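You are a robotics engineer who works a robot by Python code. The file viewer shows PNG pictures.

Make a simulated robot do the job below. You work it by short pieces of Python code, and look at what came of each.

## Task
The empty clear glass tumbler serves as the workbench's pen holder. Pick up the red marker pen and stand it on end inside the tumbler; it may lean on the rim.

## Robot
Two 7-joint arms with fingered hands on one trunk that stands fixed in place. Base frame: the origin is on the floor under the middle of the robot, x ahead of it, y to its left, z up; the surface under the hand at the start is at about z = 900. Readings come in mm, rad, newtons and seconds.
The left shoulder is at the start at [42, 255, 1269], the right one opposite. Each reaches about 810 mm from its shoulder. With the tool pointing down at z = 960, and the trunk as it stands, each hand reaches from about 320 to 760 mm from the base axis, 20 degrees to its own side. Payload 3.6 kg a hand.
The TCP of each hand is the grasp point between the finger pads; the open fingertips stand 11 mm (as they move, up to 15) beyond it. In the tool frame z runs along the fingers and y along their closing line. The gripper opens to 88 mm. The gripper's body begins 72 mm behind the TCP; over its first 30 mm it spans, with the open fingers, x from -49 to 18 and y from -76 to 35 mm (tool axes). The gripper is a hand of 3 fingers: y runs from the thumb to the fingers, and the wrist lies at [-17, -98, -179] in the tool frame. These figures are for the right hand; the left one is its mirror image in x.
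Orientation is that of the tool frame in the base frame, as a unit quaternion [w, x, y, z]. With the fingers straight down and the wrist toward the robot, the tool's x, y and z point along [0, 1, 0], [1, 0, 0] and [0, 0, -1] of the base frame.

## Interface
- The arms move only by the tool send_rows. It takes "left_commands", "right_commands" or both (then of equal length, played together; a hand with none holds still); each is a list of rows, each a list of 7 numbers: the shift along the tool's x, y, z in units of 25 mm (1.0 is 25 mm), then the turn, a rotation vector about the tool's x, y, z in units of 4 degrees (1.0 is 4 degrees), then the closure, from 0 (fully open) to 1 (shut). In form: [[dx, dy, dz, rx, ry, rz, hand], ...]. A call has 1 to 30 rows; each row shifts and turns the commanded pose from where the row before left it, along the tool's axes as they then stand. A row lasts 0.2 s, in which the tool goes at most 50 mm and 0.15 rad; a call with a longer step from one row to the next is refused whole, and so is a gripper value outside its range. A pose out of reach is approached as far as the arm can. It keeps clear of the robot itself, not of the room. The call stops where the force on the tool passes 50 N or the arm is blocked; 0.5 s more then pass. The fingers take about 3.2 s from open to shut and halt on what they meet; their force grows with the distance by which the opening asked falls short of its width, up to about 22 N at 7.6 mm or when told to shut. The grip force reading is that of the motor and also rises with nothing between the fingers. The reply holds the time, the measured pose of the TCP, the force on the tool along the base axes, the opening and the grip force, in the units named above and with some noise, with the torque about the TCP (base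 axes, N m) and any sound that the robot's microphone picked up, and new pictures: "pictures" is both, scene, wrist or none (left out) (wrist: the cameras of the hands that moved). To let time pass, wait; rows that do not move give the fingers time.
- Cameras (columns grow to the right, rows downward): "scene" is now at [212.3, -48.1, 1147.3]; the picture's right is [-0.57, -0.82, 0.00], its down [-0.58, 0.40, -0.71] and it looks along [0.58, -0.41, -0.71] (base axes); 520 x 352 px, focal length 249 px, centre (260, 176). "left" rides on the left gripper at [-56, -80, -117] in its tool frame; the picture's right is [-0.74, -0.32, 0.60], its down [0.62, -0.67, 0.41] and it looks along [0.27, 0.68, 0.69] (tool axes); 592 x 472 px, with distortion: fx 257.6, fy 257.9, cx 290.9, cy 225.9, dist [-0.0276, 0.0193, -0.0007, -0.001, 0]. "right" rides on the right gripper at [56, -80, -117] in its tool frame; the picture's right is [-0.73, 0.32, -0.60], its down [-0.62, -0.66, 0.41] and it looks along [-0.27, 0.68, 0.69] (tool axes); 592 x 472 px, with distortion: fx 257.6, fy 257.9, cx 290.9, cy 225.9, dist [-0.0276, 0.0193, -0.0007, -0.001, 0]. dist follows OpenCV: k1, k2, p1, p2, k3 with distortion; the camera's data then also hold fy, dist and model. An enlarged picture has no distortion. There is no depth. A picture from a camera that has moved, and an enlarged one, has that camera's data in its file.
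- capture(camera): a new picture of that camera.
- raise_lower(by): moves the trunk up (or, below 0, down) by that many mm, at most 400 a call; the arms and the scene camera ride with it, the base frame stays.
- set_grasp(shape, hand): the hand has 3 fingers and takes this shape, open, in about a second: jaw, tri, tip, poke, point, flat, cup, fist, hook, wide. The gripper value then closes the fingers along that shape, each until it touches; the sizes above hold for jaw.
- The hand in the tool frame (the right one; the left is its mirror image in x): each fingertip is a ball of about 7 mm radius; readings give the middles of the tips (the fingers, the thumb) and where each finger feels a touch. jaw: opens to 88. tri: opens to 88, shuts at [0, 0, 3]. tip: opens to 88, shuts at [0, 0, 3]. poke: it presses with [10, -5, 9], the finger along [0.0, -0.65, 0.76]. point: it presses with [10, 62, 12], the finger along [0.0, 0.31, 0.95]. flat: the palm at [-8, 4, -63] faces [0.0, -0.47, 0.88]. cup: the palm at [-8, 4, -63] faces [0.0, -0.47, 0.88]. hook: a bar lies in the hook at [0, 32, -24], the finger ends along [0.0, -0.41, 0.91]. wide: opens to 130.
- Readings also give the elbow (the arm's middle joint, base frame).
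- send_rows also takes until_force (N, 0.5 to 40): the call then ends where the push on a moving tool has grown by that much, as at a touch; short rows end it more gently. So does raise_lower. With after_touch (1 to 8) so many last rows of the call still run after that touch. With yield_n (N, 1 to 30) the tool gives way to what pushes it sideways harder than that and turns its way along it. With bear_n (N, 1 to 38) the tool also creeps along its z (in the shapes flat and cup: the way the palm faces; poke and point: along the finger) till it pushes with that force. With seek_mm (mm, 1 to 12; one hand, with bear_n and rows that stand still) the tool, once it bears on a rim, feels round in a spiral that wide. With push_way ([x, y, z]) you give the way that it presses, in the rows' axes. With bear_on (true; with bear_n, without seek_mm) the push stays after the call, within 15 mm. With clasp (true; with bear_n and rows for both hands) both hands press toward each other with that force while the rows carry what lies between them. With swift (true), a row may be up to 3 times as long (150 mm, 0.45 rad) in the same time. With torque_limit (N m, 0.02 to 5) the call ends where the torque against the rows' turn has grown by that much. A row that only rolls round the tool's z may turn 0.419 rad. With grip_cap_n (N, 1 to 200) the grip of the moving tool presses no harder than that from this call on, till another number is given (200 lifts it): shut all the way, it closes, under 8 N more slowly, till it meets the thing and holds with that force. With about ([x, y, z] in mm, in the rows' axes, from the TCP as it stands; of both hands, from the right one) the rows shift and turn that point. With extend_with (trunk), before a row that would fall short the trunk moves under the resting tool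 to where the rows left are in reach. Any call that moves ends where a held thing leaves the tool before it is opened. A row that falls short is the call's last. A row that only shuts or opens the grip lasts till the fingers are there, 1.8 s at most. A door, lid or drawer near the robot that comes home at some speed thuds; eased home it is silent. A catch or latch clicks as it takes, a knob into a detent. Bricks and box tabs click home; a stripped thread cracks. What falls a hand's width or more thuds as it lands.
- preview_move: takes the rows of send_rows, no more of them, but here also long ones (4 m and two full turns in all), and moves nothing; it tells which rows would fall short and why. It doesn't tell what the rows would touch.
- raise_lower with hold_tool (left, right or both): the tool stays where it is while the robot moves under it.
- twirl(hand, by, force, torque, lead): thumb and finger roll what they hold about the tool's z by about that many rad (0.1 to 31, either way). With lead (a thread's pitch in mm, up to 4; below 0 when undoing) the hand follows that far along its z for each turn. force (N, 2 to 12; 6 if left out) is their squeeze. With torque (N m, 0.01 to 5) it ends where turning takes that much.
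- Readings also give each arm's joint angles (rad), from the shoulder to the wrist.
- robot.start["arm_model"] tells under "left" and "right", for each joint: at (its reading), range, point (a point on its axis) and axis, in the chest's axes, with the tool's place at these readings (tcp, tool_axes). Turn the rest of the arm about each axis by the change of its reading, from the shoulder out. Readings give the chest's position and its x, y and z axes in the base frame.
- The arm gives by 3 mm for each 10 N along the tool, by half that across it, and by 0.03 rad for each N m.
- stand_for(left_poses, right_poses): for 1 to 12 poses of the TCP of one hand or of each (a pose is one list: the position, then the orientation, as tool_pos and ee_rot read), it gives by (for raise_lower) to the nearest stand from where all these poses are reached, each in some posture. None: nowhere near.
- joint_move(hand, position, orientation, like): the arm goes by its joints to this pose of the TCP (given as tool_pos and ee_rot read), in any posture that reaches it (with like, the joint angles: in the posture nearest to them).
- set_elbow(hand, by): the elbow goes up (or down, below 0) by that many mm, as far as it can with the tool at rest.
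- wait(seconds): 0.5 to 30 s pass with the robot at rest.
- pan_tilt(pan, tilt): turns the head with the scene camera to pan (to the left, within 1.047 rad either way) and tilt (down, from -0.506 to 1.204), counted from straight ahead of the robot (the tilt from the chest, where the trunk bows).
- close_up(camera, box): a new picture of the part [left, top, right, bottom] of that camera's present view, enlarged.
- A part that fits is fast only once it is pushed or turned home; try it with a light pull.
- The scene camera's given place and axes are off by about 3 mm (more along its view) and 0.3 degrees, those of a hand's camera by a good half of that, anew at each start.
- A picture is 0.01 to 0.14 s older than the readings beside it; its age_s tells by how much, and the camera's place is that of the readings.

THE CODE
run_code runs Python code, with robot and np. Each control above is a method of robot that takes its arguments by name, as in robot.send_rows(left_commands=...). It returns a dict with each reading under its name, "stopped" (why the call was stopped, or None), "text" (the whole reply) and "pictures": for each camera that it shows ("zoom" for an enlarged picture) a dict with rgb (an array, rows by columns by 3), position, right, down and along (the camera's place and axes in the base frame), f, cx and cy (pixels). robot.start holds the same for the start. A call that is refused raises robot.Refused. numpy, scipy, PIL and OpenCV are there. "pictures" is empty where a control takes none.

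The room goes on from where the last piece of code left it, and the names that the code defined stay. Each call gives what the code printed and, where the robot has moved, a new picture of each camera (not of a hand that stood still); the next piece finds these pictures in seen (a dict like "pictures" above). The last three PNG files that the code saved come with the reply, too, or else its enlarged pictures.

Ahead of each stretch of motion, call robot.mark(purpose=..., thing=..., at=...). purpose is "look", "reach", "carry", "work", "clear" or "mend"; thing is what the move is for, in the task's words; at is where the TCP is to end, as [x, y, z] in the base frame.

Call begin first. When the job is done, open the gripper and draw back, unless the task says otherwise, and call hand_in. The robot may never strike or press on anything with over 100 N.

Request:
begin()

```text
The code runs in /workdir/runs/start0.
t: 0.0
left_tool_pos: [408.6, -67.7, 1233.6]
left_ee_rot: [-0.001, 0.707, 0.707, -0.001]
left_wrist_force: [0.1, 0.1, 0.2]
left_moment: [-0.03, 0.01, -0.02]
left_opening: 87.7
left_gripper_force: 0.0
left_shape: jaw
left_fingertips: [[-9.8, 50.6, 2.7], [10.2, 51.6, 3.0], [-0.3, -51.4, 1.6]]
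left_joint angles: [2.04, 0.042, -1.485, 1.754, -1.791, 1.686, -1.452]
left_elbow: [330.3, 241.8, 1398.6]
right_tool_pos: [397.6, -418.9, 1201.3]
right_ee_rot: [-0.001, 0.708, 0.706, 0.0]
right_wrist_force: [0.1, -0.5, -0.2]
right_moment: [0.02, 0.03, 0.01]
right_opening: 87.9
right_gripper_force: 0.0
right_shape: jaw
right_fingertips: [[9.9, 50.9, 3.4], [-9.8, 51.3, 2.7], [-0.3, -51.3, 0.3]]
right_joint angles: [0.267, 2.283, -0.267, 2.173, 1.843, -0.607, 0.527]
right_elbow: [29.3, -496.4, 1466.1]
trunk travel left (down, up): [-412.0, 345.0]
chest position: [24.8, -3.4, 1270.1]
chest axes: [[0.9982, 0.0005, -0.0595], [-0.0004, 1.0, 0.0013], [0.0595, -0.0013, 0.9982]]
head pan, tilt: [-0.609, 0.782]
at 0 s; pictures: scene, right, left
```

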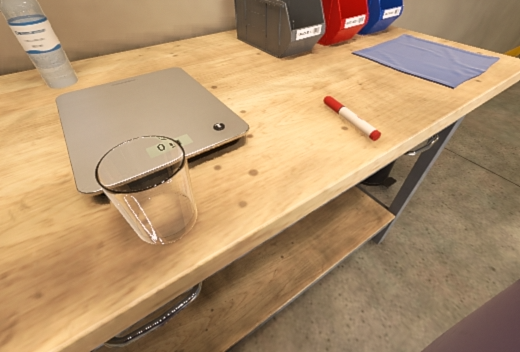

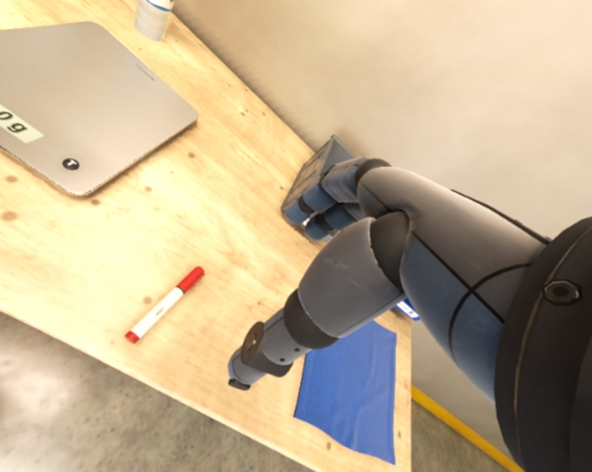

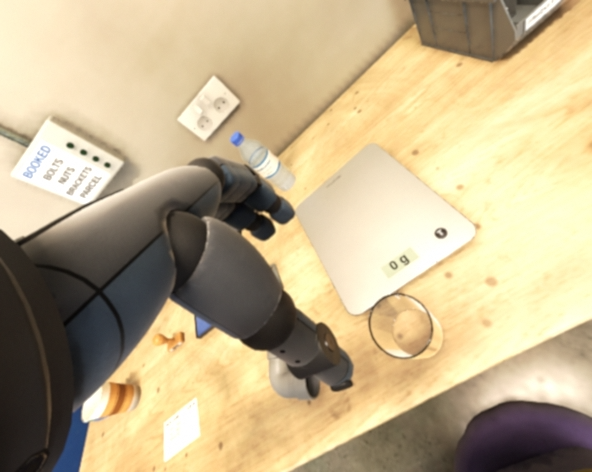

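```python
import json
from PIL import Image
S=robot.start
print(S.keys())
for k,p in S['pictures'].items():
    print(k,{a:(b if a!='rgb' else b.shape) for a,b in p.items()})
print(json.dumps(S['arm_model'],default=lambda o:np.array(o).tolist()))
z1=robot.close_up(camera='scene',box=[305,80,400,155])['pictures']['zoom']
z2=robot.close_up(camera='scene',box=[75,120,225,255])['pictures']['zoom']
z3=robot.close_up(camera='right',box=[110,250,220,355])['pictures']['zoom']
for i,z in enumerate([z1,z2,z3]):
    print({a:(b if a!='rgb' else b.shape) for a,b in z.items()})
    Image.fromarray(z['rgb']).save(f'z{i+1}.png')
```

```text
dict_keys(['stopped', 'text', 't', 'left_tool_pos', 'left_ee_rot', 'left_wrist_force', 'left_moment', 'left_opening', 'left_gripper_force', 'left_shape', 'left_fingertips', 'left_joint angles', 'left_elbow', 'right_tool_pos', 'right_ee_rot', 'right_wrist_force', 'right_moment', 'right_opening', 'right_gripper_force', 'right_shape', 'right_fingertips', 'right_joint angles', 'right_elbow', 'trunk travel left (down, up)', 'chest position', 'chest axes', 'head pan, tilt', 'pictures', 'arm_model'])
scene {'position': array([ 212.3,  -48.1, 1147.3]), 'right': array([-5.722e-01, -8.201e-01,  3.000e-04]), 'down': array([-0.5797,  0.4042, -0.7075]), 'along': array([ 0.5801, -0.405 , -0.7067]), 'f': 249.0, 'cx': 260.0, 'cy': 176.0, 'age_s': 0.084, 'rgb': (352, 520, 3)}
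right {'position': array([ 319.3, -362.9, 1318.2]), 'right': array([ 0.3203, -0.736 ,  0.5964]), 'down': array([-0.6652, -0.6231, -0.4116]), 'along': array([ 0.6745, -0.2649, -0.6891]), 'f': 257.6, 'cx': 290.9, 'cy': 225.9, 'fy': 257.9, 'dist': array([-0.0276,  0.0193, -0.0007, -0.001 ,  0.    ]), 'model': 'radial', 'age_s': 0.107, 'rgb': (472, 592, 3)}
left {'position': array([ 327.7, -124.1, 1351.4]), 'right': array([-0.3202, -0.7338, -0.5992]), 'down': array([-0.6659,  0.6242, -0.4086]), 'along': array([ 0.6738,  0.2682, -0.6885]), 'f': 257.6, 'cx': 290.9, 'cy': 225.9, 'fy': 257.9, 'dist': array([-0.0276,  0.0193, -0.0007, -0.001 ,  0.    ]), 'model': 'radial', 'age_s': 0.11, 'rgb': (472, 592, 3)}
{"left": {"at": [2.03942, 0.04171, -1.48475, 1.75336, -1.79001, 1.68599, -1.45229], "range": [[-1.15192, 2.96706], [-0.40143, 2.56563], [-2.56563, 2.56563], [0.03491, 2.51327], [-2.86234, 2.86234], [-2.00713, 2.00713], [-3.00197, 3.00197]], "point": [[17.0, 188.3, 0.5], [17.0, 256.3, 0.4], [100.3, 260.2, 42.8], [294.7, 240.4, 144.6], [305.1, 145.5, 159.3], [273.1, -47.7, 161.8], [308.8, -47.8, 120.0]], "axis": [[-0.0001, -1.0, 0.0013], [-0.4538, 0.0012, 0.8911], [-0.8903, -0.0422, -0.4534], [0.4553, -0.0871, -0.8861], [0.1637, 0.9864, -0.0128], [0.7552, -0.1169, 0.6449], [-0.6493, 0.0011, 0.7605]], "slides": [false, false, false, false, false, false, false], "tcp": [381.6, -64.7, -10.8], "tool_axes": [[-0.0003, 1.0, -0.0017], [0.9981, 0.0004, 0.0608], [0.0608, -0.0016, -0.9981]]}, "right": {"at": [0.26738, 2.28324, -0.26634, 2.17381, 1.84342, -0.60825, 0.52726], "range": [[-1.15192, 2.96706], [-0.40143, 2.56563], [-2.56563, 2.56563], [0.03491, 2.51327], [-2.86234, 2.86234], [-2.00713, 2.00713], [-3.00197, 3.00197]], "point": [[16.9, -184.9, 1.0], [16.9, -252.9, 1.0], [0.6, -323.7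, 60.1], [-8.8, -493.8, 199.9], [87.0, -488.3, 188.1], [264.9, -432.1, 128.5], [300.6, -432.2, 86.7]], "axis": [[-0.0001, -1.0, 0.0013], [-0.9638, -0.0003, -0.2665], [-0.1743, -0.7559, 0.6311], [0.0591, 0.6317, 0.7729], [0.9084, 0.287, -0.304], [0.3826, -0.8636, 0.3282], [0.6493, -0.0013, -0.7605]], "slides": [false, false, false, false, false, false, false], "tcp": [373.4, -415.7, -44.2], "tool_axes": [[0.0001, 1.0, -0.0016], [0.9981, 0.0, 0.0609], [0.0609, -0.0016, -0.9981]]}}
{'position': array([ 212.3,  -48.1, 1147.3]), 'right': array([-5.722e-01, -8.201e-01,  3.000e-04]), 'down': array([-0.5797,  0.4042, -0.7075]), 'along': array([ 0.5801, -0.405 , -0.7067]), 'f': 1168.7, 'cx': -174.1, 'cy': 450.6, 'age_s': 0.084, 'rgb': (352, 520, 3)}
{'position': array([ 212.3,  -48.1, 1147.3]), 'right': array([-5.722e-01, -8.201e-01,  3.000e-04]), 'down': array([-0.5797,  0.4042, -0.7075]), 'along': array([ 0.5801, -0.405 , -0.7067]), 'f': 649.3, 'cx': 546.8, 'cy': 146.0, 'age_s': 0.084, 'rgb': (352, 520, 3)}
{'position': array([ 319.3, -362.9, 1318.2]), 'right': array([ 0.3203, -0.736 ,  0.5964]), 'down': array([-0.6652, -0.6231, -0.4116]), 'along': array([ 0.6745, -0.2649, -0.6891]), 'f': 1155.4, 'cx': 864.2, 'cy': -108.3, 'age_s': 0.107, 'rgb': (476, 592, 3)}
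at 0 s; pictures: z1.png, z2.png, z3.png
```

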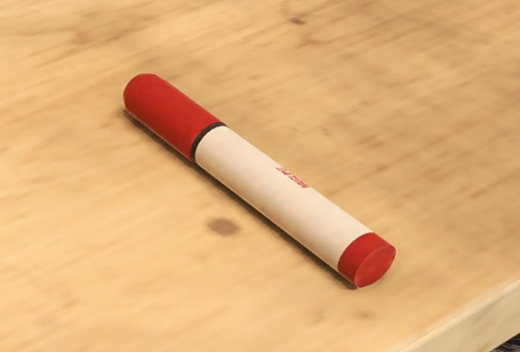

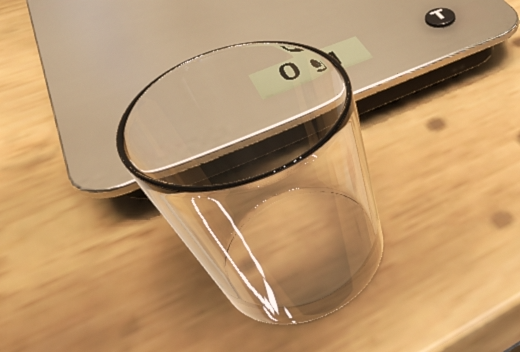

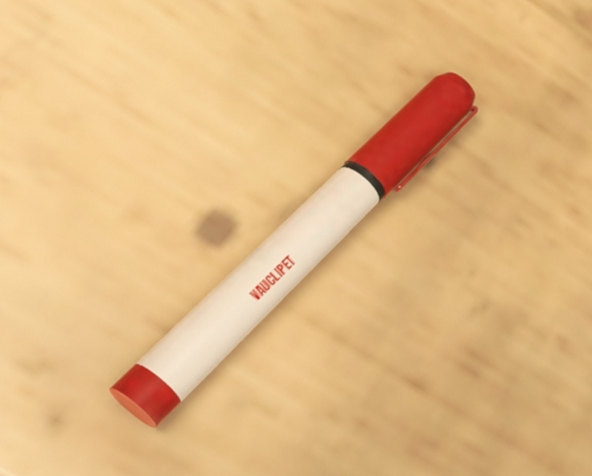

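```python
z4=robot.close_up(camera='left',box=[355,280,460,370])['pictures']['zoom']
Image.fromarray(z4['rgb']).save('z4.png')
def ray(p,u,v):
    d=p['along']+p['right']*(u-p['cx'])/p['f']+p['down']*(v-p['cy'])/p.get('fy',p['f'])
    return np.array(p['position']),d/np.linalg.norm(d)
def onz(p,u,v,z):
    o,d=ray(p,u,v); return o+d*(z-o[2])/d[2]
def tri(*rs):
    A=np.zeros((3,3));b=np.zeros(3)
    for o,d in rs:
        M=np.eye(3)-np.outer(d,d);A+=M;b+=M@o
    x=np.linalg.solve(A,b)
    return x,[np.linalg.norm(np.cross(x-o,d)) for o,d in rs]
def proj(p,X):
    X=np.atleast_2d(X)-p['position']
    zz=X@p['along']
    return np.stack([p['cx']+p['f']*(X@p['right'])/zz,p['cy']+p.get('fy',p['f'])*(X@p['down'])/zz],1)
np.set_printoptions(precision=3,suppress=True)
print('knot',tri(ray(z1,223,226),ray(z3,215,227)))
print('butt',tri(ray(z1,375,266),ray(z3,133,408)))
print('band',tri(ray(z1,210,143),ray(z3,364,181)))
print('cap',tri(ray(z1,139,88),ray(z3,459,83)))
print({a:(b if a!='rgb' else b.shape) for a,b in z4.items()})
```

```text
knot (array([ 427.607, -375.218,  901.99 ]), [np.float64(1.4985112618880192), np.float64(1.49851126188793)])
butt (array([ 374.771, -388.81 ,  909.803]), [np.float64(1.6324562971061058), np.float64(1.6324562971058938)])
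band (array([ 461.35 , -403.092,  910.71 ]), [np.float64(1.266855554245997), np.float64(1.266855554245961)])
cap (array([ 507.18 , -409.86 ,  912.462]), [np.float64(1.9329695010524173), np.float64(1.9329695010524022)])
{'position': array([ 327.7, -124.1, 1351.4]), 'right': array([-0.32 , -0.734, -0.599]), 'down': array([-0.666,  0.624, -0.409]), 'along': array([ 0.674,  0.268, -0.689]), 'f': 1340.4, 'cx': -317.3, 'cy': -282.4, 'age_s': 0.11, 'rgb': (476, 592, 3)}
at 0 s; pictures: z4.png
```

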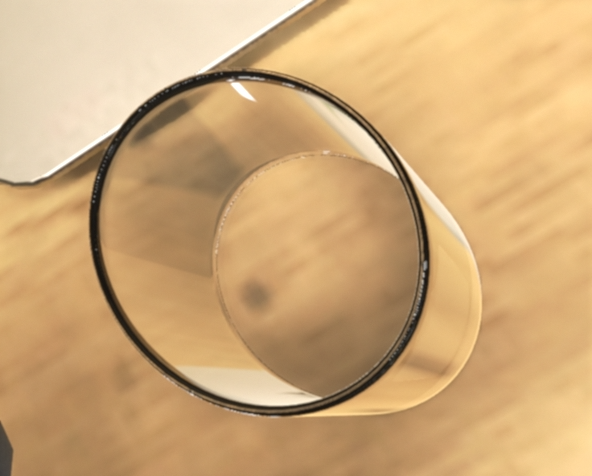

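```python
from scipy.optimize import least_squares
import cv2
rim2=[(117,140),(135,97),(180,63),(265,41),(325,52),(354,92),(335,135),(290,168),(195,192),(140,179)]
rim4=[(90,230),(112,138),(160,92),(240,69),(320,88),(390,145),(428,255),(408,340),(350,397),(275,415),(190,392),(115,315)]
th=np.linspace(0,2*np.pi,1500)
def circ(c): return np.stack([c[0]+c[3]*np.cos(th),c[1]+c[3]*np.sin(th),c[2]+0*th],1)
def res(c):
    r=[]
    for p,pts in((z2,rim2),(z4,rim4)):
        for u,v in pts:
            X=onz(p,u,v,c[2]); r.append(np.hypot(X[0]-c[0],X[1]-c[1])-c[3])
    return r
s=least_squares(res,[400,-80,1000,40]);print(s.x,np.round(s.fun,1))
rimc=s.x
for p,pts in((z2,[(383,250),(370,285),(335,313),(290,324),(250,317)]),(z4,[(481,300),(470,355),(440,393),(400,411),(470,245)])):
    print([np.round(np.hypot(*(onz(p,u,v,902)[:2]-rimc[:2])),1) for u,v in pts])
for n,p in(('a',z2),('b',z4)):
    im=p['rgb'].copy()
    for c in(rimc,[rimc[0],rimc[1],902,36]):
        cv2.polylines(im,[np.round(proj(p,circ(c))).astype(np.int32)],True,(0,255,0),1)
    Image.fromarray(im).save(n+'.png')
# marker diameter
for a,b in (((343,166),(380,198)),((137,363),(181,402)),((345,161),(385,194))):
    print(np.linalg.norm(onz(z3,*a,910)-onz(z3,*b,910)),(onz(z3,*a,910)+onz(z3,*b,910))/2)
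print(onz(z3,133,408,910),onz(z3,463,78,910),onz(z1,375,266,910),onz(z1,134,82,910))
```

```text
[420.802 -58.214 990.946  40.127] [ 0.5  0.9  1.   0.1 -0.3  0.1  0.4  0.3  0.9  1.  -0.9 -0.4 -0.6 -0.2
  0.   0.3 -0.2 -0.3 -0.4 -0.6 -0.6 -1.1]
[np.float64(35.6), np.float64(37.7), np.float64(38.0), np.float64(37.0), np.float64(36.6)]
[np.float64(35.8), np.float64(35.9), np.float64(36.0), np.float64(35.7), np.float64(36.2)]
16.26855869256496 [ 462.091 -402.21   910.   ]
16.76091895703036 [ 384.594 -389.645  910.   ]
17.28048395506212 [ 463.941 -402.268  910.   ]
[ 376.279 -388.218  910.   ] [ 512.688 -409.465  910.   ] [ 373.008 -388.869  910.   ] [ 512.722 -415.565  910.   ]
at 0 s; pictures: a.png, b.png
```

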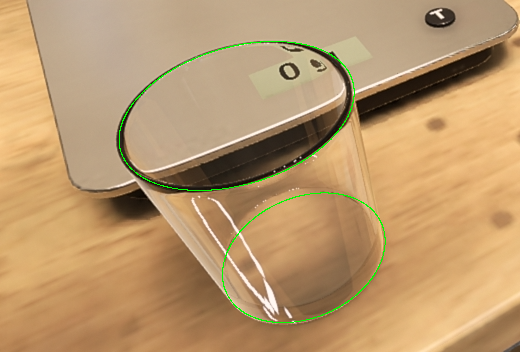

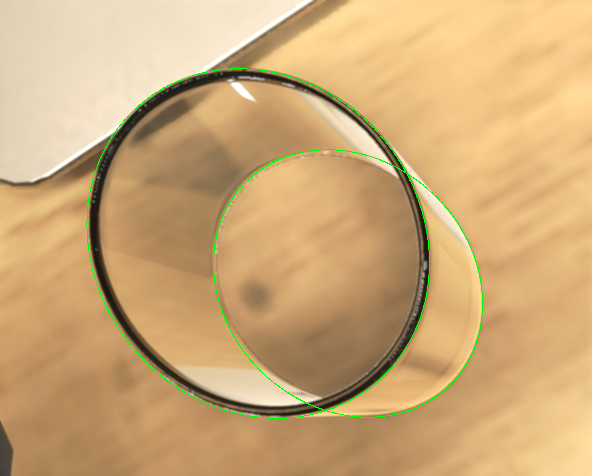

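```python
from scipy.spatial.transform import Rotation as Rot, Slerp
def q2R(q): return Rot.from_quat([q[1],q[2],q[3],q[0]]).as_matrix()
def R2q(R):
    q=Rot.from_matrix(R).as_quat(); return [q[3],q[0],q[1],q[2]]
def pose(r): return np.array(r['right_tool_pos'],float),q2R(r['right_ee_rot'])
def mkrows(p,R,path):
    rows=[]
    for p2,R2,g in path:
        rows.append([*map(float,R.T@(p2-p)/25),*map(float,np.degrees(Rot.from_matrix(R.T@R2).as_rotvec())/4),float(g)])
        p,R=p2,R2
    return rows
def Rxz(x,z):
    z=np.array(z,float);z/=np.linalg.norm(z);x=np.array(x,float);x-=z*(x@z);x/=np.linalg.norm(x)
    return np.stack([x,np.cross(z,x),z],1)
def sl(Ra,Rb,s): return Ra@Rot.from_rotvec(s*Rot.from_matrix(Ra.T@Rb).as_rotvec()).as_matrix()
def ease(t): t=np.clip(t,0,1); return t*t*(3-2*t)
def show(r):
    print('stopped',r['stopped'])
    for k in r:
        if k.startswith('right') or k in('t','chest position'): print(k,r[k])
butt=np.array([375.3,-388.4,910]);cap=np.array([512.5,-410.5,910]);ax=(cap-butt)/np.linalg.norm(cap-butt)
p0,R0=pose(S)
for name,pg,Rg in(('B',butt+25*ax,Rxz(-ax,[0,0,-1])),('A',cap-25*ax,Rxz(ax,[0,0,-1]))):
    for phi in(60,90,120):
        f=np.radians(phi);Rf=Rxz([0,0,1],[np.cos(f),np.sin(f),-0.1])
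        path=[(pg+[0,0,55],Rg,.5),(pg+[0,0,4],Rg,.5),(pg+[0,0,80],Rg,.8),(np.array([421,-58,1125.]),Rf,.8),(np.array([421,-58,1022.]),Rf,.8)]
        r=robot.preview_move(right_commands=mkrows(p0,R0,path))
        print(name,phi,r['text'])
```

```text
B 60 every row is in reach
right fingertips at the last pose, as now bent (base frame): [[466.0, -79.0, 1032.0], [465.0, -81.0, 1012.0], [376.0, -31.0, 1022.0]]
B 90 every row is in reach
right fingertips at the last pose, as now bent (base frame): [[470.0, -53.0, 1032.0], [470.0, -55.0, 1012.0], [368.0, -56.0, 1022.0]]
B 120 every row is in reach
right fingertips at the last pose, as now bent (base frame): [[461.0, -28.0, 1032.0], [462.0, -30.0, 1012.0], [375.0, -82.0, 1022.0]]
A 60 every row is in reach
right fingertips at the last pose, as now bent (base frame): [[466.0, -79.0, 1032.0], [465.0, -81.0, 1012.0], [376.0, -31.0, 1022.0]]
A 90 every row is in reach
right fingertips at the last pose, as now bent (base frame): [[470.0, -53.0, 1032.0], [470.0, -55.0, 1012.0], [368.0, -56.0, 1022.0]]
A 120 every row is in reach
right fingertips at the last pose, as now bent (base frame): [[461.0, -28.0, 1032.0], [462.0, -30.0, 1012.0], [375.0, -82.0, 1022.0]]
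at 0 s; pictures: scene
```

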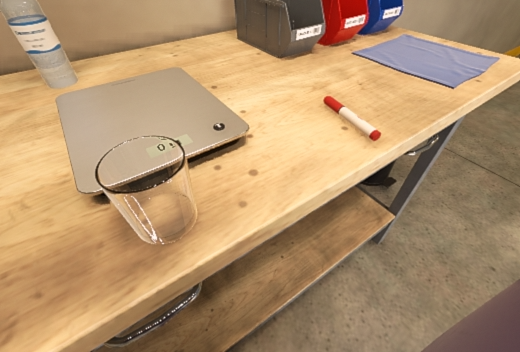

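```python
Rg=Rxz(-ax,[0,0,-1]); pg=butt+25*ax
pa=np.array([pg[0],pg[1],950.])
N=16
path=[(p0+(pa-p0)*ease(i/N),sl(R0,Rg,ease(i/N)),0.55*min(1,i/12)) for i in range(1,N+1)]
rows=mkrows(p0,R0,path)
print(robot.preview_move(right_commands=rows)['text'])
robot.mark(purpose='reach',thing='red marker pen',at=[float(pg[0]),float(pg[1]),915.])
r=robot.send_rows(right_commands=rows); show(r)
c1=robot.close_up(camera='scene',box=[290,30,450,160])['pictures']['zoom']
c2=robot.close_up(camera='right',box=[180,170,400,350])['pictures']['zoom']
Image.fromarray(c1['rgb']).save('c1.png');Image.fromarray(c2['rgb']).save('c2.png')
```

```text
every row is in reach
right fingertips at the last pose, as now bent (base frame): [[397.0, -340.0, 948.0], [417.0, -343.0, 948.0], [391.0, -442.0, 950.0]]
stopped None
t 4.4
right_tool_pos [399.1, -391.0, 953.0]
right_ee_rot [-0.001, 0.081, 0.997, -0.002]
right_wrist_force [-0.2, -0.3, 0.2]
right_moment [0.0, -0.06, 0.0]
right_opening 39.1
right_gripper_force 0.1
right_shape jaw
right_fingertips [[10.8, 26.9, 3.2], [-10.6, 27.5, 3.7], [-0.1, -28.3, 2.7]]
right_joint angles [0.379, 1.147, -0.398, 1.667, 1.77, -1.325, -1.241]
right_elbow [108.9, -529.6, 1147.4]
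right joints allow a turn about the tool's z of [2.618, -2.269]
chest position [26.3, -2.4, 1271.3]
at 4 s; pictures: scene, right, c1.png, c2.png
```

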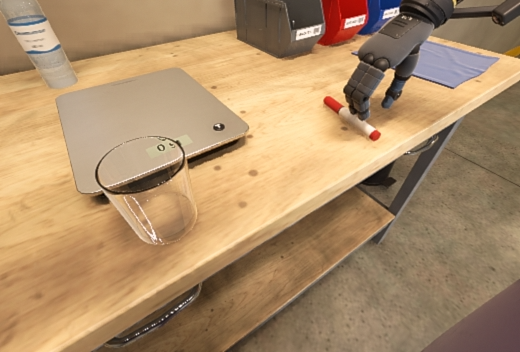

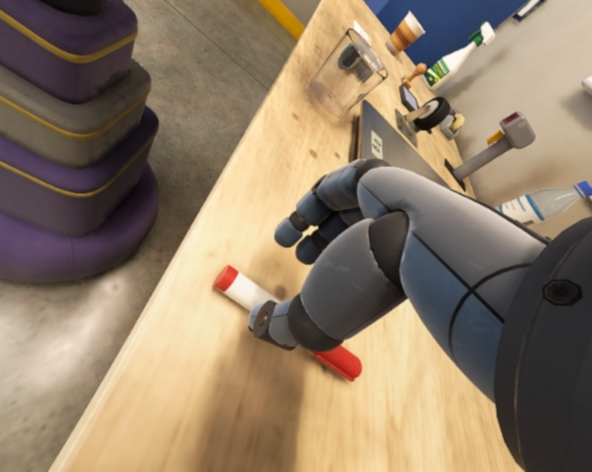

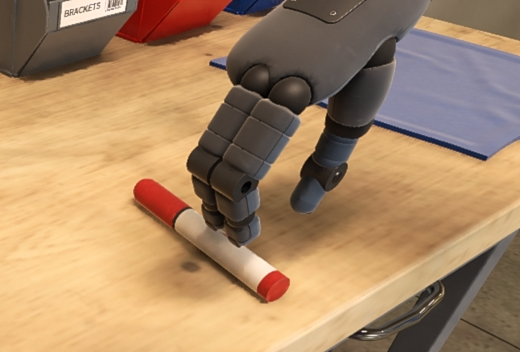

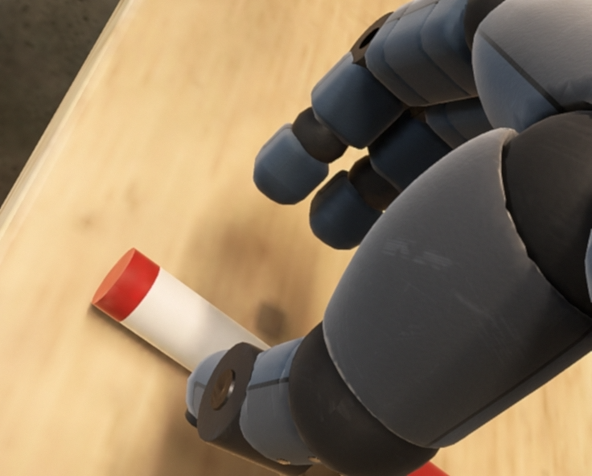

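```python
print('knot',tri(ray(z1,223,226),ray(z3,215,227),ray(c2,270,318)), tri(ray(z3,215,227),ray(c2,270,318)))
print('butt',tri(ray(z3,133,408),ray(c2,113,276)),tri(ray(z1,375,266),ray(c2,113,276)),onz(c2,113,276,910))
c3=robot.close_up(camera='right',box=[190,240,390,400])
show(c3) if 'right_tool_pos' in c3 else print(c3.keys())
c3=c3['pictures']['zoom']
im=c3['rgb'].copy()
for X in (butt,cap,pg):
    u,v=proj(c3,X)[0]; cv2.circle(im,(int(round(u)),int(round(v))),3,(0,255,0),-1)
Image.fromarray(im).save('c3.png')
c4=robot.close_up(camera='right',box=[290,15,410,130])['pictures']['zoom']
im=c4['rgb'].copy()
for c in(rimc,[rimc[0],rimc[1],902,36]):
    for u,v in proj(c4,circ(c))[::50]: cv2.circle(im,(int(round(u)),int(round(v))),1,(0,255,0),-1)
Image.fromarray(im).save('c4.png')
```

```text
knot (array([ 427.519, -375.186,  901.97 ]), [np.float64(1.4299814386343563), np.float64(1.5690170964702177), np.float64(0.1691915462727045)]) (array([ 429.014, -374.387,  900.013]), [np.float64(0.5798203140260929), np.float64(0.5798203140260142)])
butt (array([ 376.148, -388.243,  907.659]), [np.float64(0.4675543219905645), np.float64(0.4675543219906003)]) (array([ 374.19 , -389.446,  909.782]), [np.float64(0.899734812387291), np.float64(0.8997348123872859)]) [ 375.042 -389.229  910.   ]
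dict_keys(['stopped', 'text', '2.93 times; it has an f, cx and cy of its own', 'pictures'])
at 4 s; pictures: c3.png, c4.png
```

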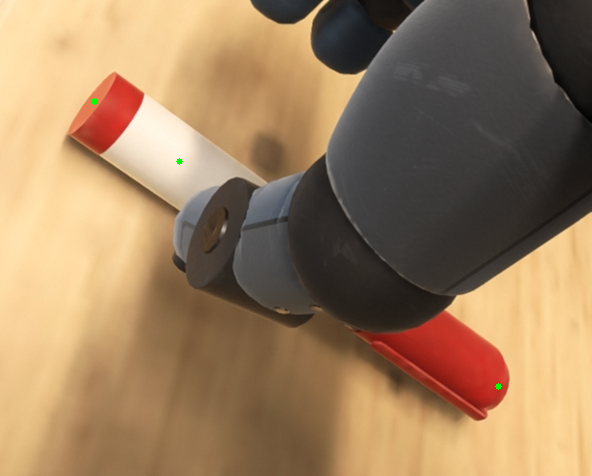

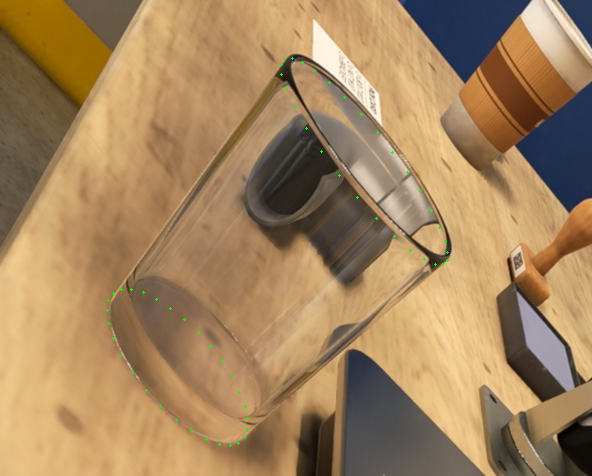

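```python
p,R=pose(r)
pt=np.array([400.2,-392.6,911.5])
N=10
path=[(p+(pt-p)*(1-(1-i/N)**1.8),Rg,0.55+0.08*min(1,i/5)) for i in range(1,N+1)]
robot.mark(purpose='reach',thing='red marker pen',at=pt.tolist())
r=robot.send_rows(right_commands=mkrows(p,Rg,path),until_force=2.5); show(r)
c1=robot.close_up(camera='scene',box=[310,70,420,160])['pictures']['zoom']
c2=robot.close_up(camera='right',box=[200,170,400,330])['pictures']['zoom']
Image.fromarray(c1['rgb']).save('c1.png');Image.fromarray(c2['rgb']).save('c2.png')
```

```text
stopped stopped in row 10 (right hand): the force on the tool changed by as much as was asked; the commanded pose now lies on the row's line, as far along as the tool got
t 7.2
right_tool_pos [400.2, -393.7, 911.8]
right_ee_rot [-0.002, 0.076, 0.997, 0.0]
right_wrist_force [-0.3, -0.4, -0.3]
right_moment [0.03, -0.02, 0.02]
right_opening 32.9
right_gripper_force 0.3
right_shape jaw
right_fingertips [[10.4, 22.8, 2.8], [-9.7, 23.0, 3.2], [-0.1, -24.5, 2.3]]
right_joint angles [0.363, 1.08, -0.429, 1.58, 1.726, -1.299, -1.323]
right_elbow [116.5, -523.4, 1127.9]
right joints allow a turn about the tool's z of [2.618, -2.269]
chest position [26.4, -2.4, 1271.3]
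at 7 s; pictures: scene, right, c1.png, c2.png
```

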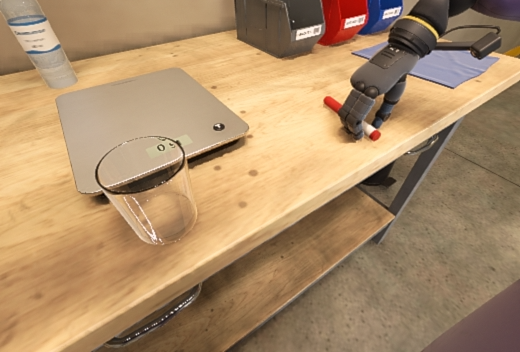

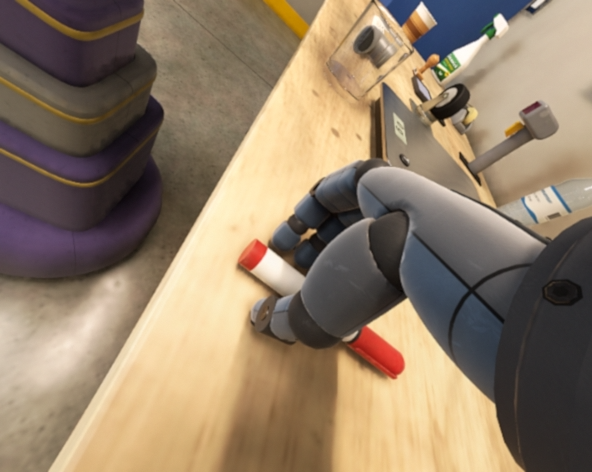

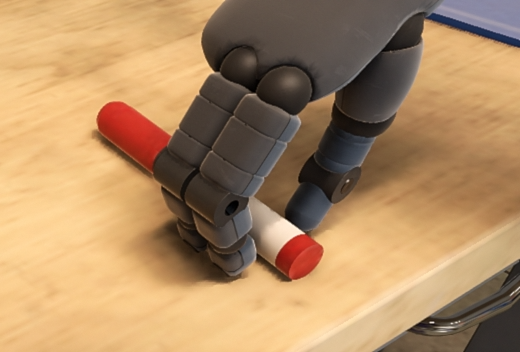

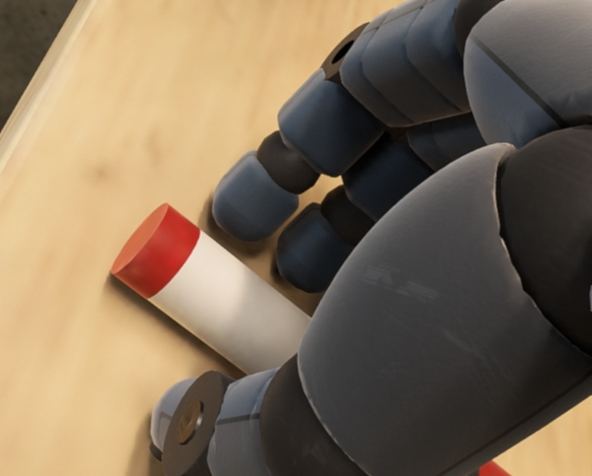

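```python
robot.mark(purpose='reach',thing='red marker pen',at=[400.2,-393.5,911.8])
r=robot.send_rows(right_commands=[[0,0,0,0,0,0,g] for g in (0.72,0.82,0.92,1.0)],grip_cap_n=12); show(r)
c1=robot.close_up(camera='scene',box=[310,70,420,160])['pictures']['zoom']
c2=robot.close_up(camera='right',box=[200,170,400,330])['pictures']['zoom']
Image.fromarray(c1['rgb']).save('c1.png');Image.fromarray(c2['rgb']).save('c2.png')
```

```text
stopped None
t 8.5
right_tool_pos [400.0, -393.6, 911.4]
right_ee_rot [-0.002, 0.076, 0.997, 0.0]
right_wrist_force [0.3, 0.0, 0.2]
right_mean force [-0.14, 0.06, 0.42]
right_moment [0.0, 0.03, 0.0]
right_opening 17.4
right_gripper_force 11.8
right_shape jaw
right_fingertips [[9.7, 15.0, 2.4], [-9.8, 14.6, 2.6], [0.2, -12.2, 0.8]]
right_touch [[10.4, 9.4, 2.6], [-9.7, 9.3, 2.3], [1.2, -7.2, 1.0]]
right_joint angles [0.36, 1.082, -0.429, 1.581, 1.726, -1.297, -1.323]
right_elbow [114.0, -522.2, 1128.5]
right joints allow a turn about the tool's z of [2.618, -2.269]
chest position [26.4, -2.4, 1271.3]
at 9 s; pictures: scene, right, c1.png, c2.png
```

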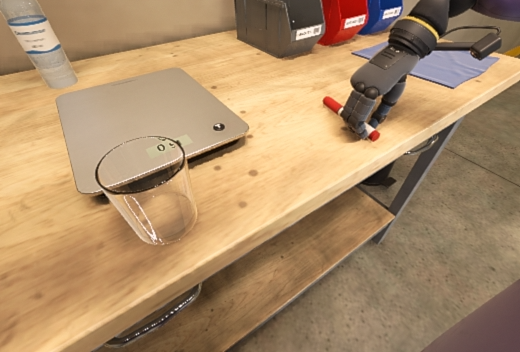

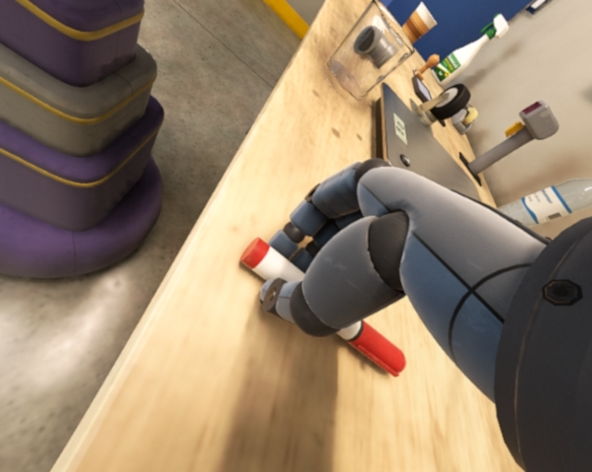

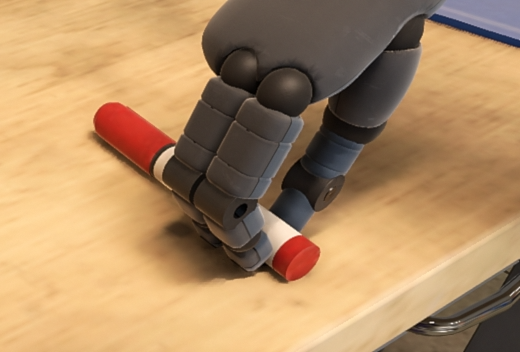

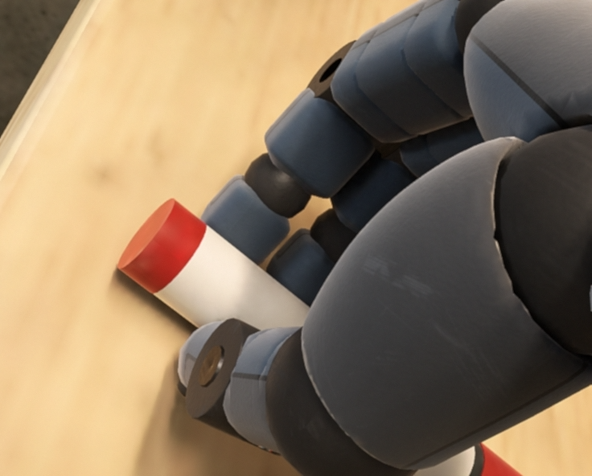

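```python
p,R=pose(r)
tipT=np.array([-113.5,1.0,2.0])
phi=np.radians(115);lean=np.radians(13)
h=np.array([np.cos(phi),np.sin(phi),0]);up=np.array([0,0,1.])
Rf=Rxz(up*np.cos(lean)+h*np.sin(lean),h*np.cos(lean)-up*np.sin(lean))
C=np.array([421,-58.2,0])
tipA=C+up*1012+h*(-3)
pA=tipA-Rf@tipT
N=27
P=[p,p+[0,0,150],np.array([pA[0],pA[1]-170,pA[2]+25]),pA]
path=[]
for i in range(1,N+1):
    t=i/N;s=ease(t)
    pp=(1-s)**3*P[0]+3*s*(1-s)**2*P[1]+3*s*s*(1-s)*P[2]+s**3*P[3]
    path.append((pp,sl(R,Rf,ease((t-0.13)/0.8)),1.0))
rows=mkrows(p,R,path)
print(np.array([a+b@tipT for a,b,_ in path]).round(0)[::2])
a=np.array(rows);print(np.linalg.norm(a[:,:3],axis=1).max()*25,np.radians(np.linalg.norm(a[:,3:6],axis=1).max()*4))
pv=robot.preview_move(right_commands=rows)['text'];print(pv)
if pv.startswith('every row'):
    robot.mark(purpose='carry',thing='red marker pen',at=pA.tolist())
    r=robot.send_rows(right_commands=rows); show(r)
    c1=robot.close_up(camera='scene',box=[0,0,330,260])['pictures']['zoom']
    c2=robot.close_up(camera='right',box=[200,190,520,460])['pictures']['zoom']
    Image.fromarray(c1['rgb']).save('c1.png');Image.fromarray(c2['rgb']).save('c2.png')
    print(pA,R2q(Rf))
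```

```text
[[ 512. -410.  911.]
 [ 512. -409.  924.]
 [ 512. -407.  946.]
 [ 511. -401.  969.]
 [ 509. -389.  989.]
 [ 503. -366. 1006.]
 [ 493. -332. 1017.]
 [ 480. -287. 1023.]
 [ 464. -235. 1025.]
 [ 449. -182. 1023.]
 [ 435. -133. 1020.]
 [ 426.  -93. 1016.]
 [ 422.  -69. 1013.]
 [ 422.  -61. 1012.]]
26.12068169348602 0.11206894973813523
every row is in reach
right fingertips at the last pose, as now bent (base frame): [[424.0, -28.0, 1132.0], [426.0, -32.0, 1112.0], [400.0, -44.0, 1123.0]]
stopped None
t 14.4
right_tool_pos [412.1, -38.9, 1121.1]
right_ee_rot [-0.524, 0.422, 0.66, 0.334]
right_wrist_force [0.6, 0.7, -0.4]
right_moment [-0.03, 0.0, 0.01]
right_opening 16.4
right_gripper_force 11.7
right_shape jaw
right_fingertips [[9.7, 15.0, 2.4], [-9.8, 14.6, 2.6], [1.3, -13.3, 1.7]]
right_touch [[9.8, 9.9, 2.9], [-10.1, 10.1, 2.9], [-0.8, -6.7, 1.3]]
right_joint angles [0.637, 0.691, -0.717, 2.0, 1.714, -0.693, 0.691]
right_elbow [199.6, -439.3, 1073.9]
right joints allow a turn about the tool's z of [2.967, -3.142]
chest position [25.5, -2.2, 1271.4]
[ 411.395  -39.968 1123.041] [np.float64(-0.5250235194334851), np.float64(0.4204950561658317), np.float64(0.660045024912715), np.float64(0.33447687045555835)]
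at 14 s; pictures: scene, right, c1.png, c2.png
```

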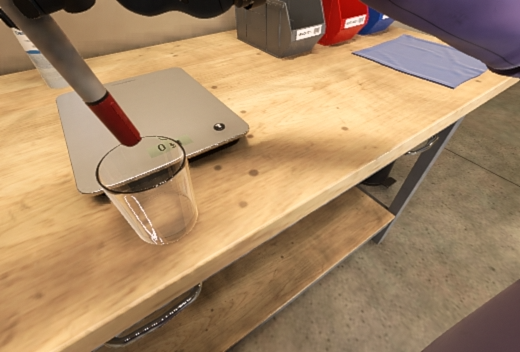

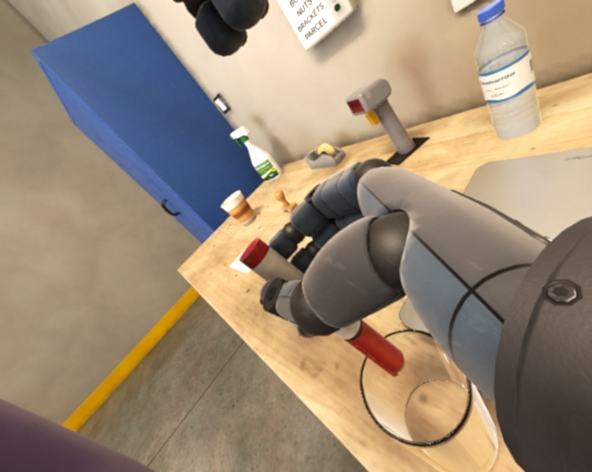

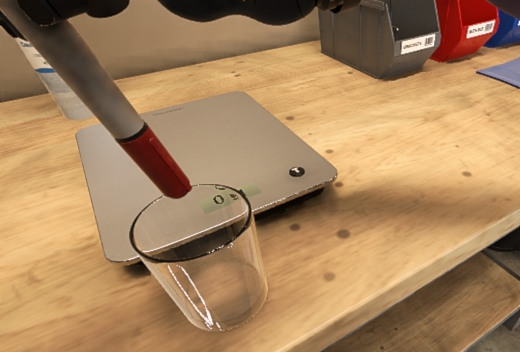

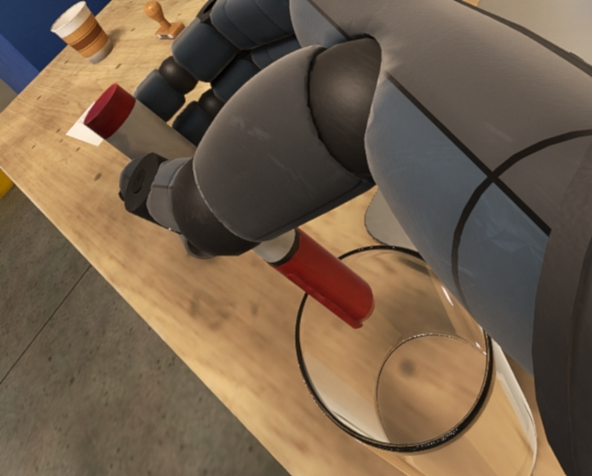

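```python
p,R=pose(r)
tipm=tri(ray(c1,179,190),ray(c2,365,308));print(tipm,p+R@tipT)
rr=[np.hypot(*(onz(c2,u,v,991.5)[:2]-C[:2])) for u,v in[(295,335),(330,418),(410,452),(478,415),(494,365),(380,245)]];print(np.round(rr,1))
if np.hypot(*(tipm[0][:2]-C[:2]))<10:
    lean=np.radians(16)
    Rf2=Rxz(up*np.cos(lean)+h*np.sin(lean),h*np.cos(lean)-up*np.sin(lean))
    tipB=C+up*932+h*(-16); pB=tipB-Rf2@tipT
    tipC=C+up*911+h*(-18); pC=tipC-Rf2@tipT
    N=10
    path=[(p+(pB-p)*ease(i/N),sl(R,Rf2,ease(i/N)),1.0) for i in range(1,N+1)]
    robot.mark(purpose='carry',thing='red marker pen',at=pC.tolist())
    r=robot.send_rows(right_commands=mkrows(p,R,path)); show(r);print(pB)
    c1=robot.close_up(camera='scene',box=[0,20,330,260])['pictures']['zoom']
    c2=robot.close_up(camera='right',box=[200,190,520,460])['pictures']['zoom']
    c3=robot.close_up(camera='left',box=[330,250,530,410])['pictures']['zoom']
    Image.fromarray(c1['rgb']).save('c1.png');Image.fromarray(c2['rgb']).save('c2.png');Image.fromarray(c3['rgb']).save('c3.png')
```

```text
(array([ 425.158,  -58.088, 1012.116]), [np.float64(1.286105469972347), np.float64(1.2861054699723546)]) [ 422.915  -60.213 1010.122]
[38.3 37.  38.4 40.2 41.2 41.8]
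stopped None
t 16.7
right_tool_pos [415.1, -47.8, 1043.4]
right_ee_rot [-0.507, 0.427, 0.674, 0.328]
right_wrist_force [0.0, 0.2, 0.8]
right_moment [0.02, 0.03, -0.03]
right_opening 16.4
right_gripper_force 11.6
right_shape jaw
right_fingertips [[9.7, 15.0, 2.4], [-9.8, 14.6, 2.6], [1.3, -13.3, 1.7]]
right_touch [[9.7, 10.1, 2.8], [-9.8, 10.3, 2.3], [0.5, -7.8, 2.7]]
right_joint angles [0.503, 0.653, -0.709, 1.866, 1.777, -0.705, 0.393]
right_elbow [171.7, -430.5, 1045.7]
right joints allow a turn about the tool's z of [3.316, -2.793]
chest position [25.4, -2.2, 1271.4]
[ 414.447  -46.512 1041.654]
at 17 s; pictures: scene, right, c1.png, c2.png, c3.png
```

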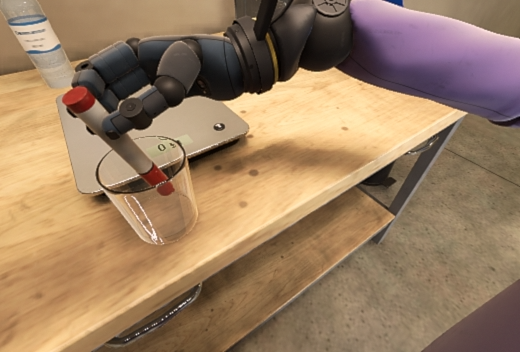

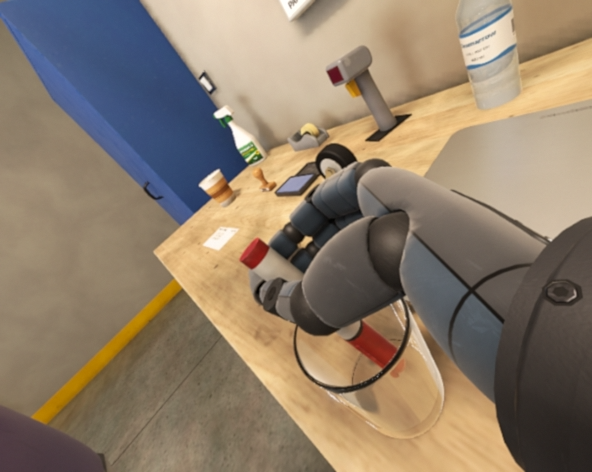

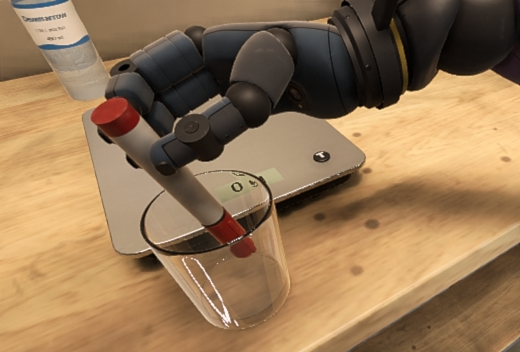

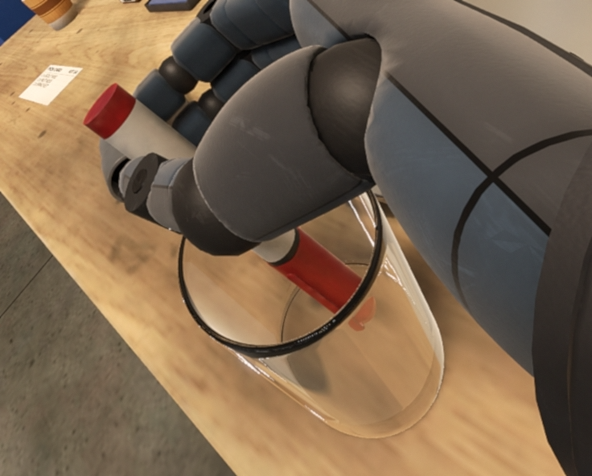

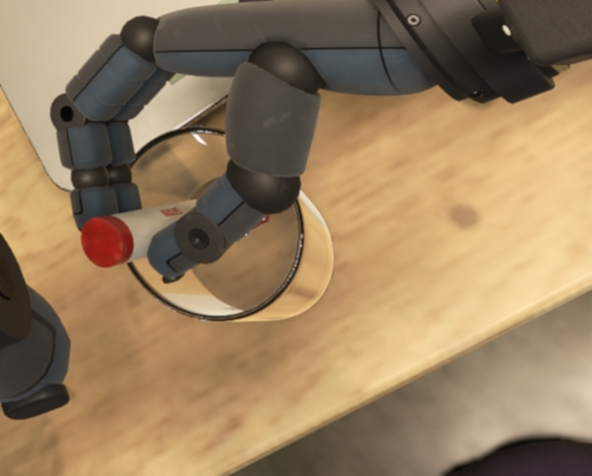

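```python
p,R=pose(r)
d=np.array([0,0,-26.])-h*1.0
fr=[0.17,0.34,0.48,0.6,0.69,0.76,0.82,0.88,0.94,1.0]
path=[(p+d*f,R,1.0) for f in fr]
robot.mark(purpose='carry',thing='red marker pen',at=pC.tolist())
r=robot.send_rows(right_commands=mkrows(p,R,path),until_force=1.5); show(r)
p,R=pose(r);print('tip',p+R@tipT)
c1=robot.close_up(camera='scene',box=[30,70,270,260])['pictures']['zoom']
c2=robot.close_up(camera='right',box=[220,210,480,430])['pictures']['zoom']
c3=robot.close_up(camera='left',box=[330,250,530,410])['pictures']['zoom']
Image.fromarray(c1['rgb']).save('c1.png');Image.fromarray(c2['rgb']).save('c2.png');Image.fromarray(c3['rgb']).save('c3.png')
```

```text
stopped stopped in row 10 (right hand): the force on the tool changed by as much as was asked; the commanded pose now lies on the row's line, as far along as the tool got
t 19.4
right_tool_pos [415.2, -47.8, 1020.2]
right_ee_rot [-0.506, 0.427, 0.674, 0.327]
right_wrist_force [0.2, -0.2, 0.7]
right_moment [0.02, -0.02, 0.0]
right_opening 16.4
right_gripper_force 12.0
right_shape jaw
right_fingertips [[9.7, 15.0, 2.4], [-9.8, 14.6, 2.6], [1.3, -13.3, 1.7]]
right_touch [[10.4, 9.7, 2.7], [-10.3, 10.0, 3.0], [1.7, -6.8, 1.9]]
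right_joint angles [0.466, 0.623, -0.702, 1.808, 1.806, -0.716, 0.297]
right_elbow [168.8, -422.0, 1038.0]
right joints allow a turn about the tool's z of [3.316, -2.094]
chest position [25.3, -2.1, 1271.5]
tip [429.249 -73.414 910.501]
at 19 s; pictures: scene, right, c1.png, c2.png, c3.png
```

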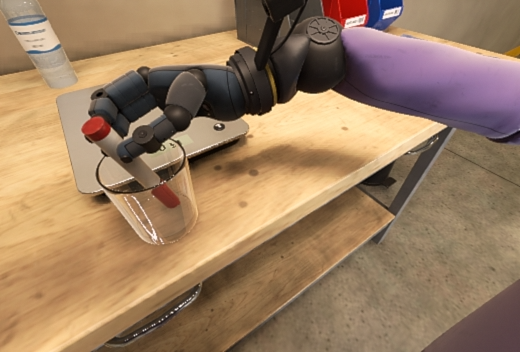

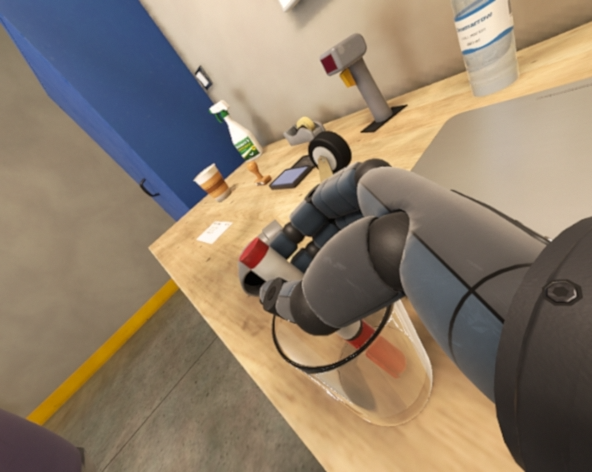

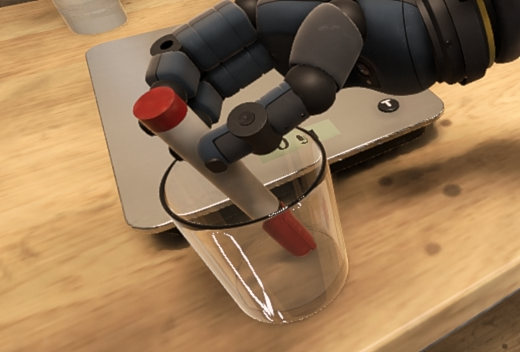

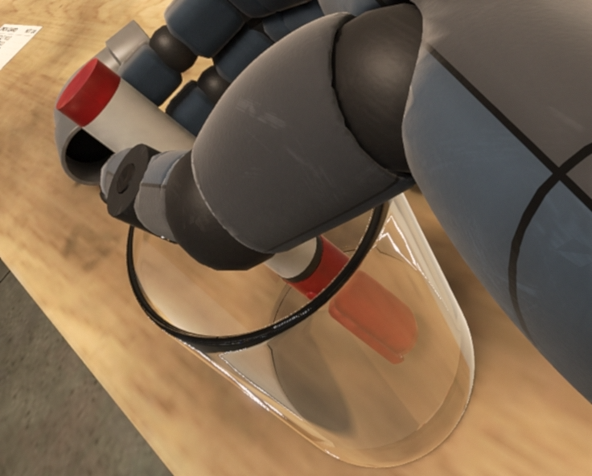

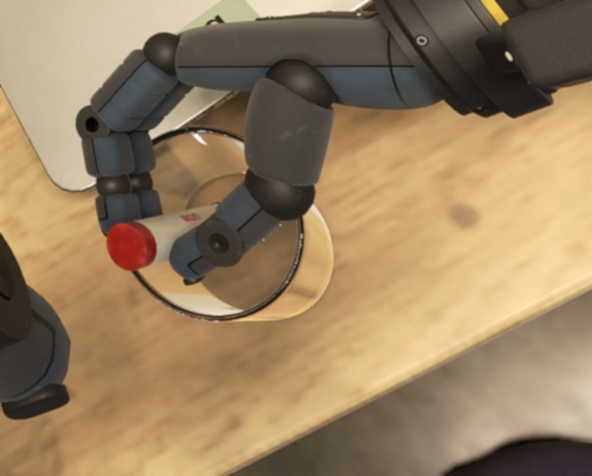

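```python
p,R=pose(r)
pE=p-h*130+up*80
robot.mark(purpose='clear',thing='red marker pen',at=pE.tolist())
r=robot.send_rows(right_commands=[[0,0,0,0,0,0,g] for g in (0.75,0.62,0.5)]); show(r)
c1=robot.close_up(camera='scene',box=[30,70,270,260])['pictures']['zoom']
c3=robot.close_up(camera='left',box=[330,250,530,410])['pictures']['zoom']
Image.fromarray(c1['rgb']).save('c1.png');Image.fromarray(c3['rgb']).save('c3.png')
```

```text
stopped None
t 21.4
right_tool_pos [414.7, -47.7, 1020.4]
right_ee_rot [-0.506, 0.427, 0.674, 0.327]
right_wrist_force [0.1, -0.4, 1.0]
right_mean force [-0.17, 0.05, 0.42]
right_moment [-0.01, 0.0, 0.0]
right_opening 42.5
right_gripper_force 0.0
right_shape jaw
right_fingertips [[10.0, 28.3, 2.9], [-9.7, 28.2, 2.4], [-0.7, -30.4, 1.5]]
right_joint angles [0.464, 0.625, -0.702, 1.81, 1.803, -0.714, 0.3]
right_elbow [168.8, -422.0, 1038.0]
right joints allow a turn about the tool's z of [3.316, -2.094]
chest position [25.4, -2.1, 1271.4]
at 21 s; pictures: scene, right, c1.png, c3.png
```

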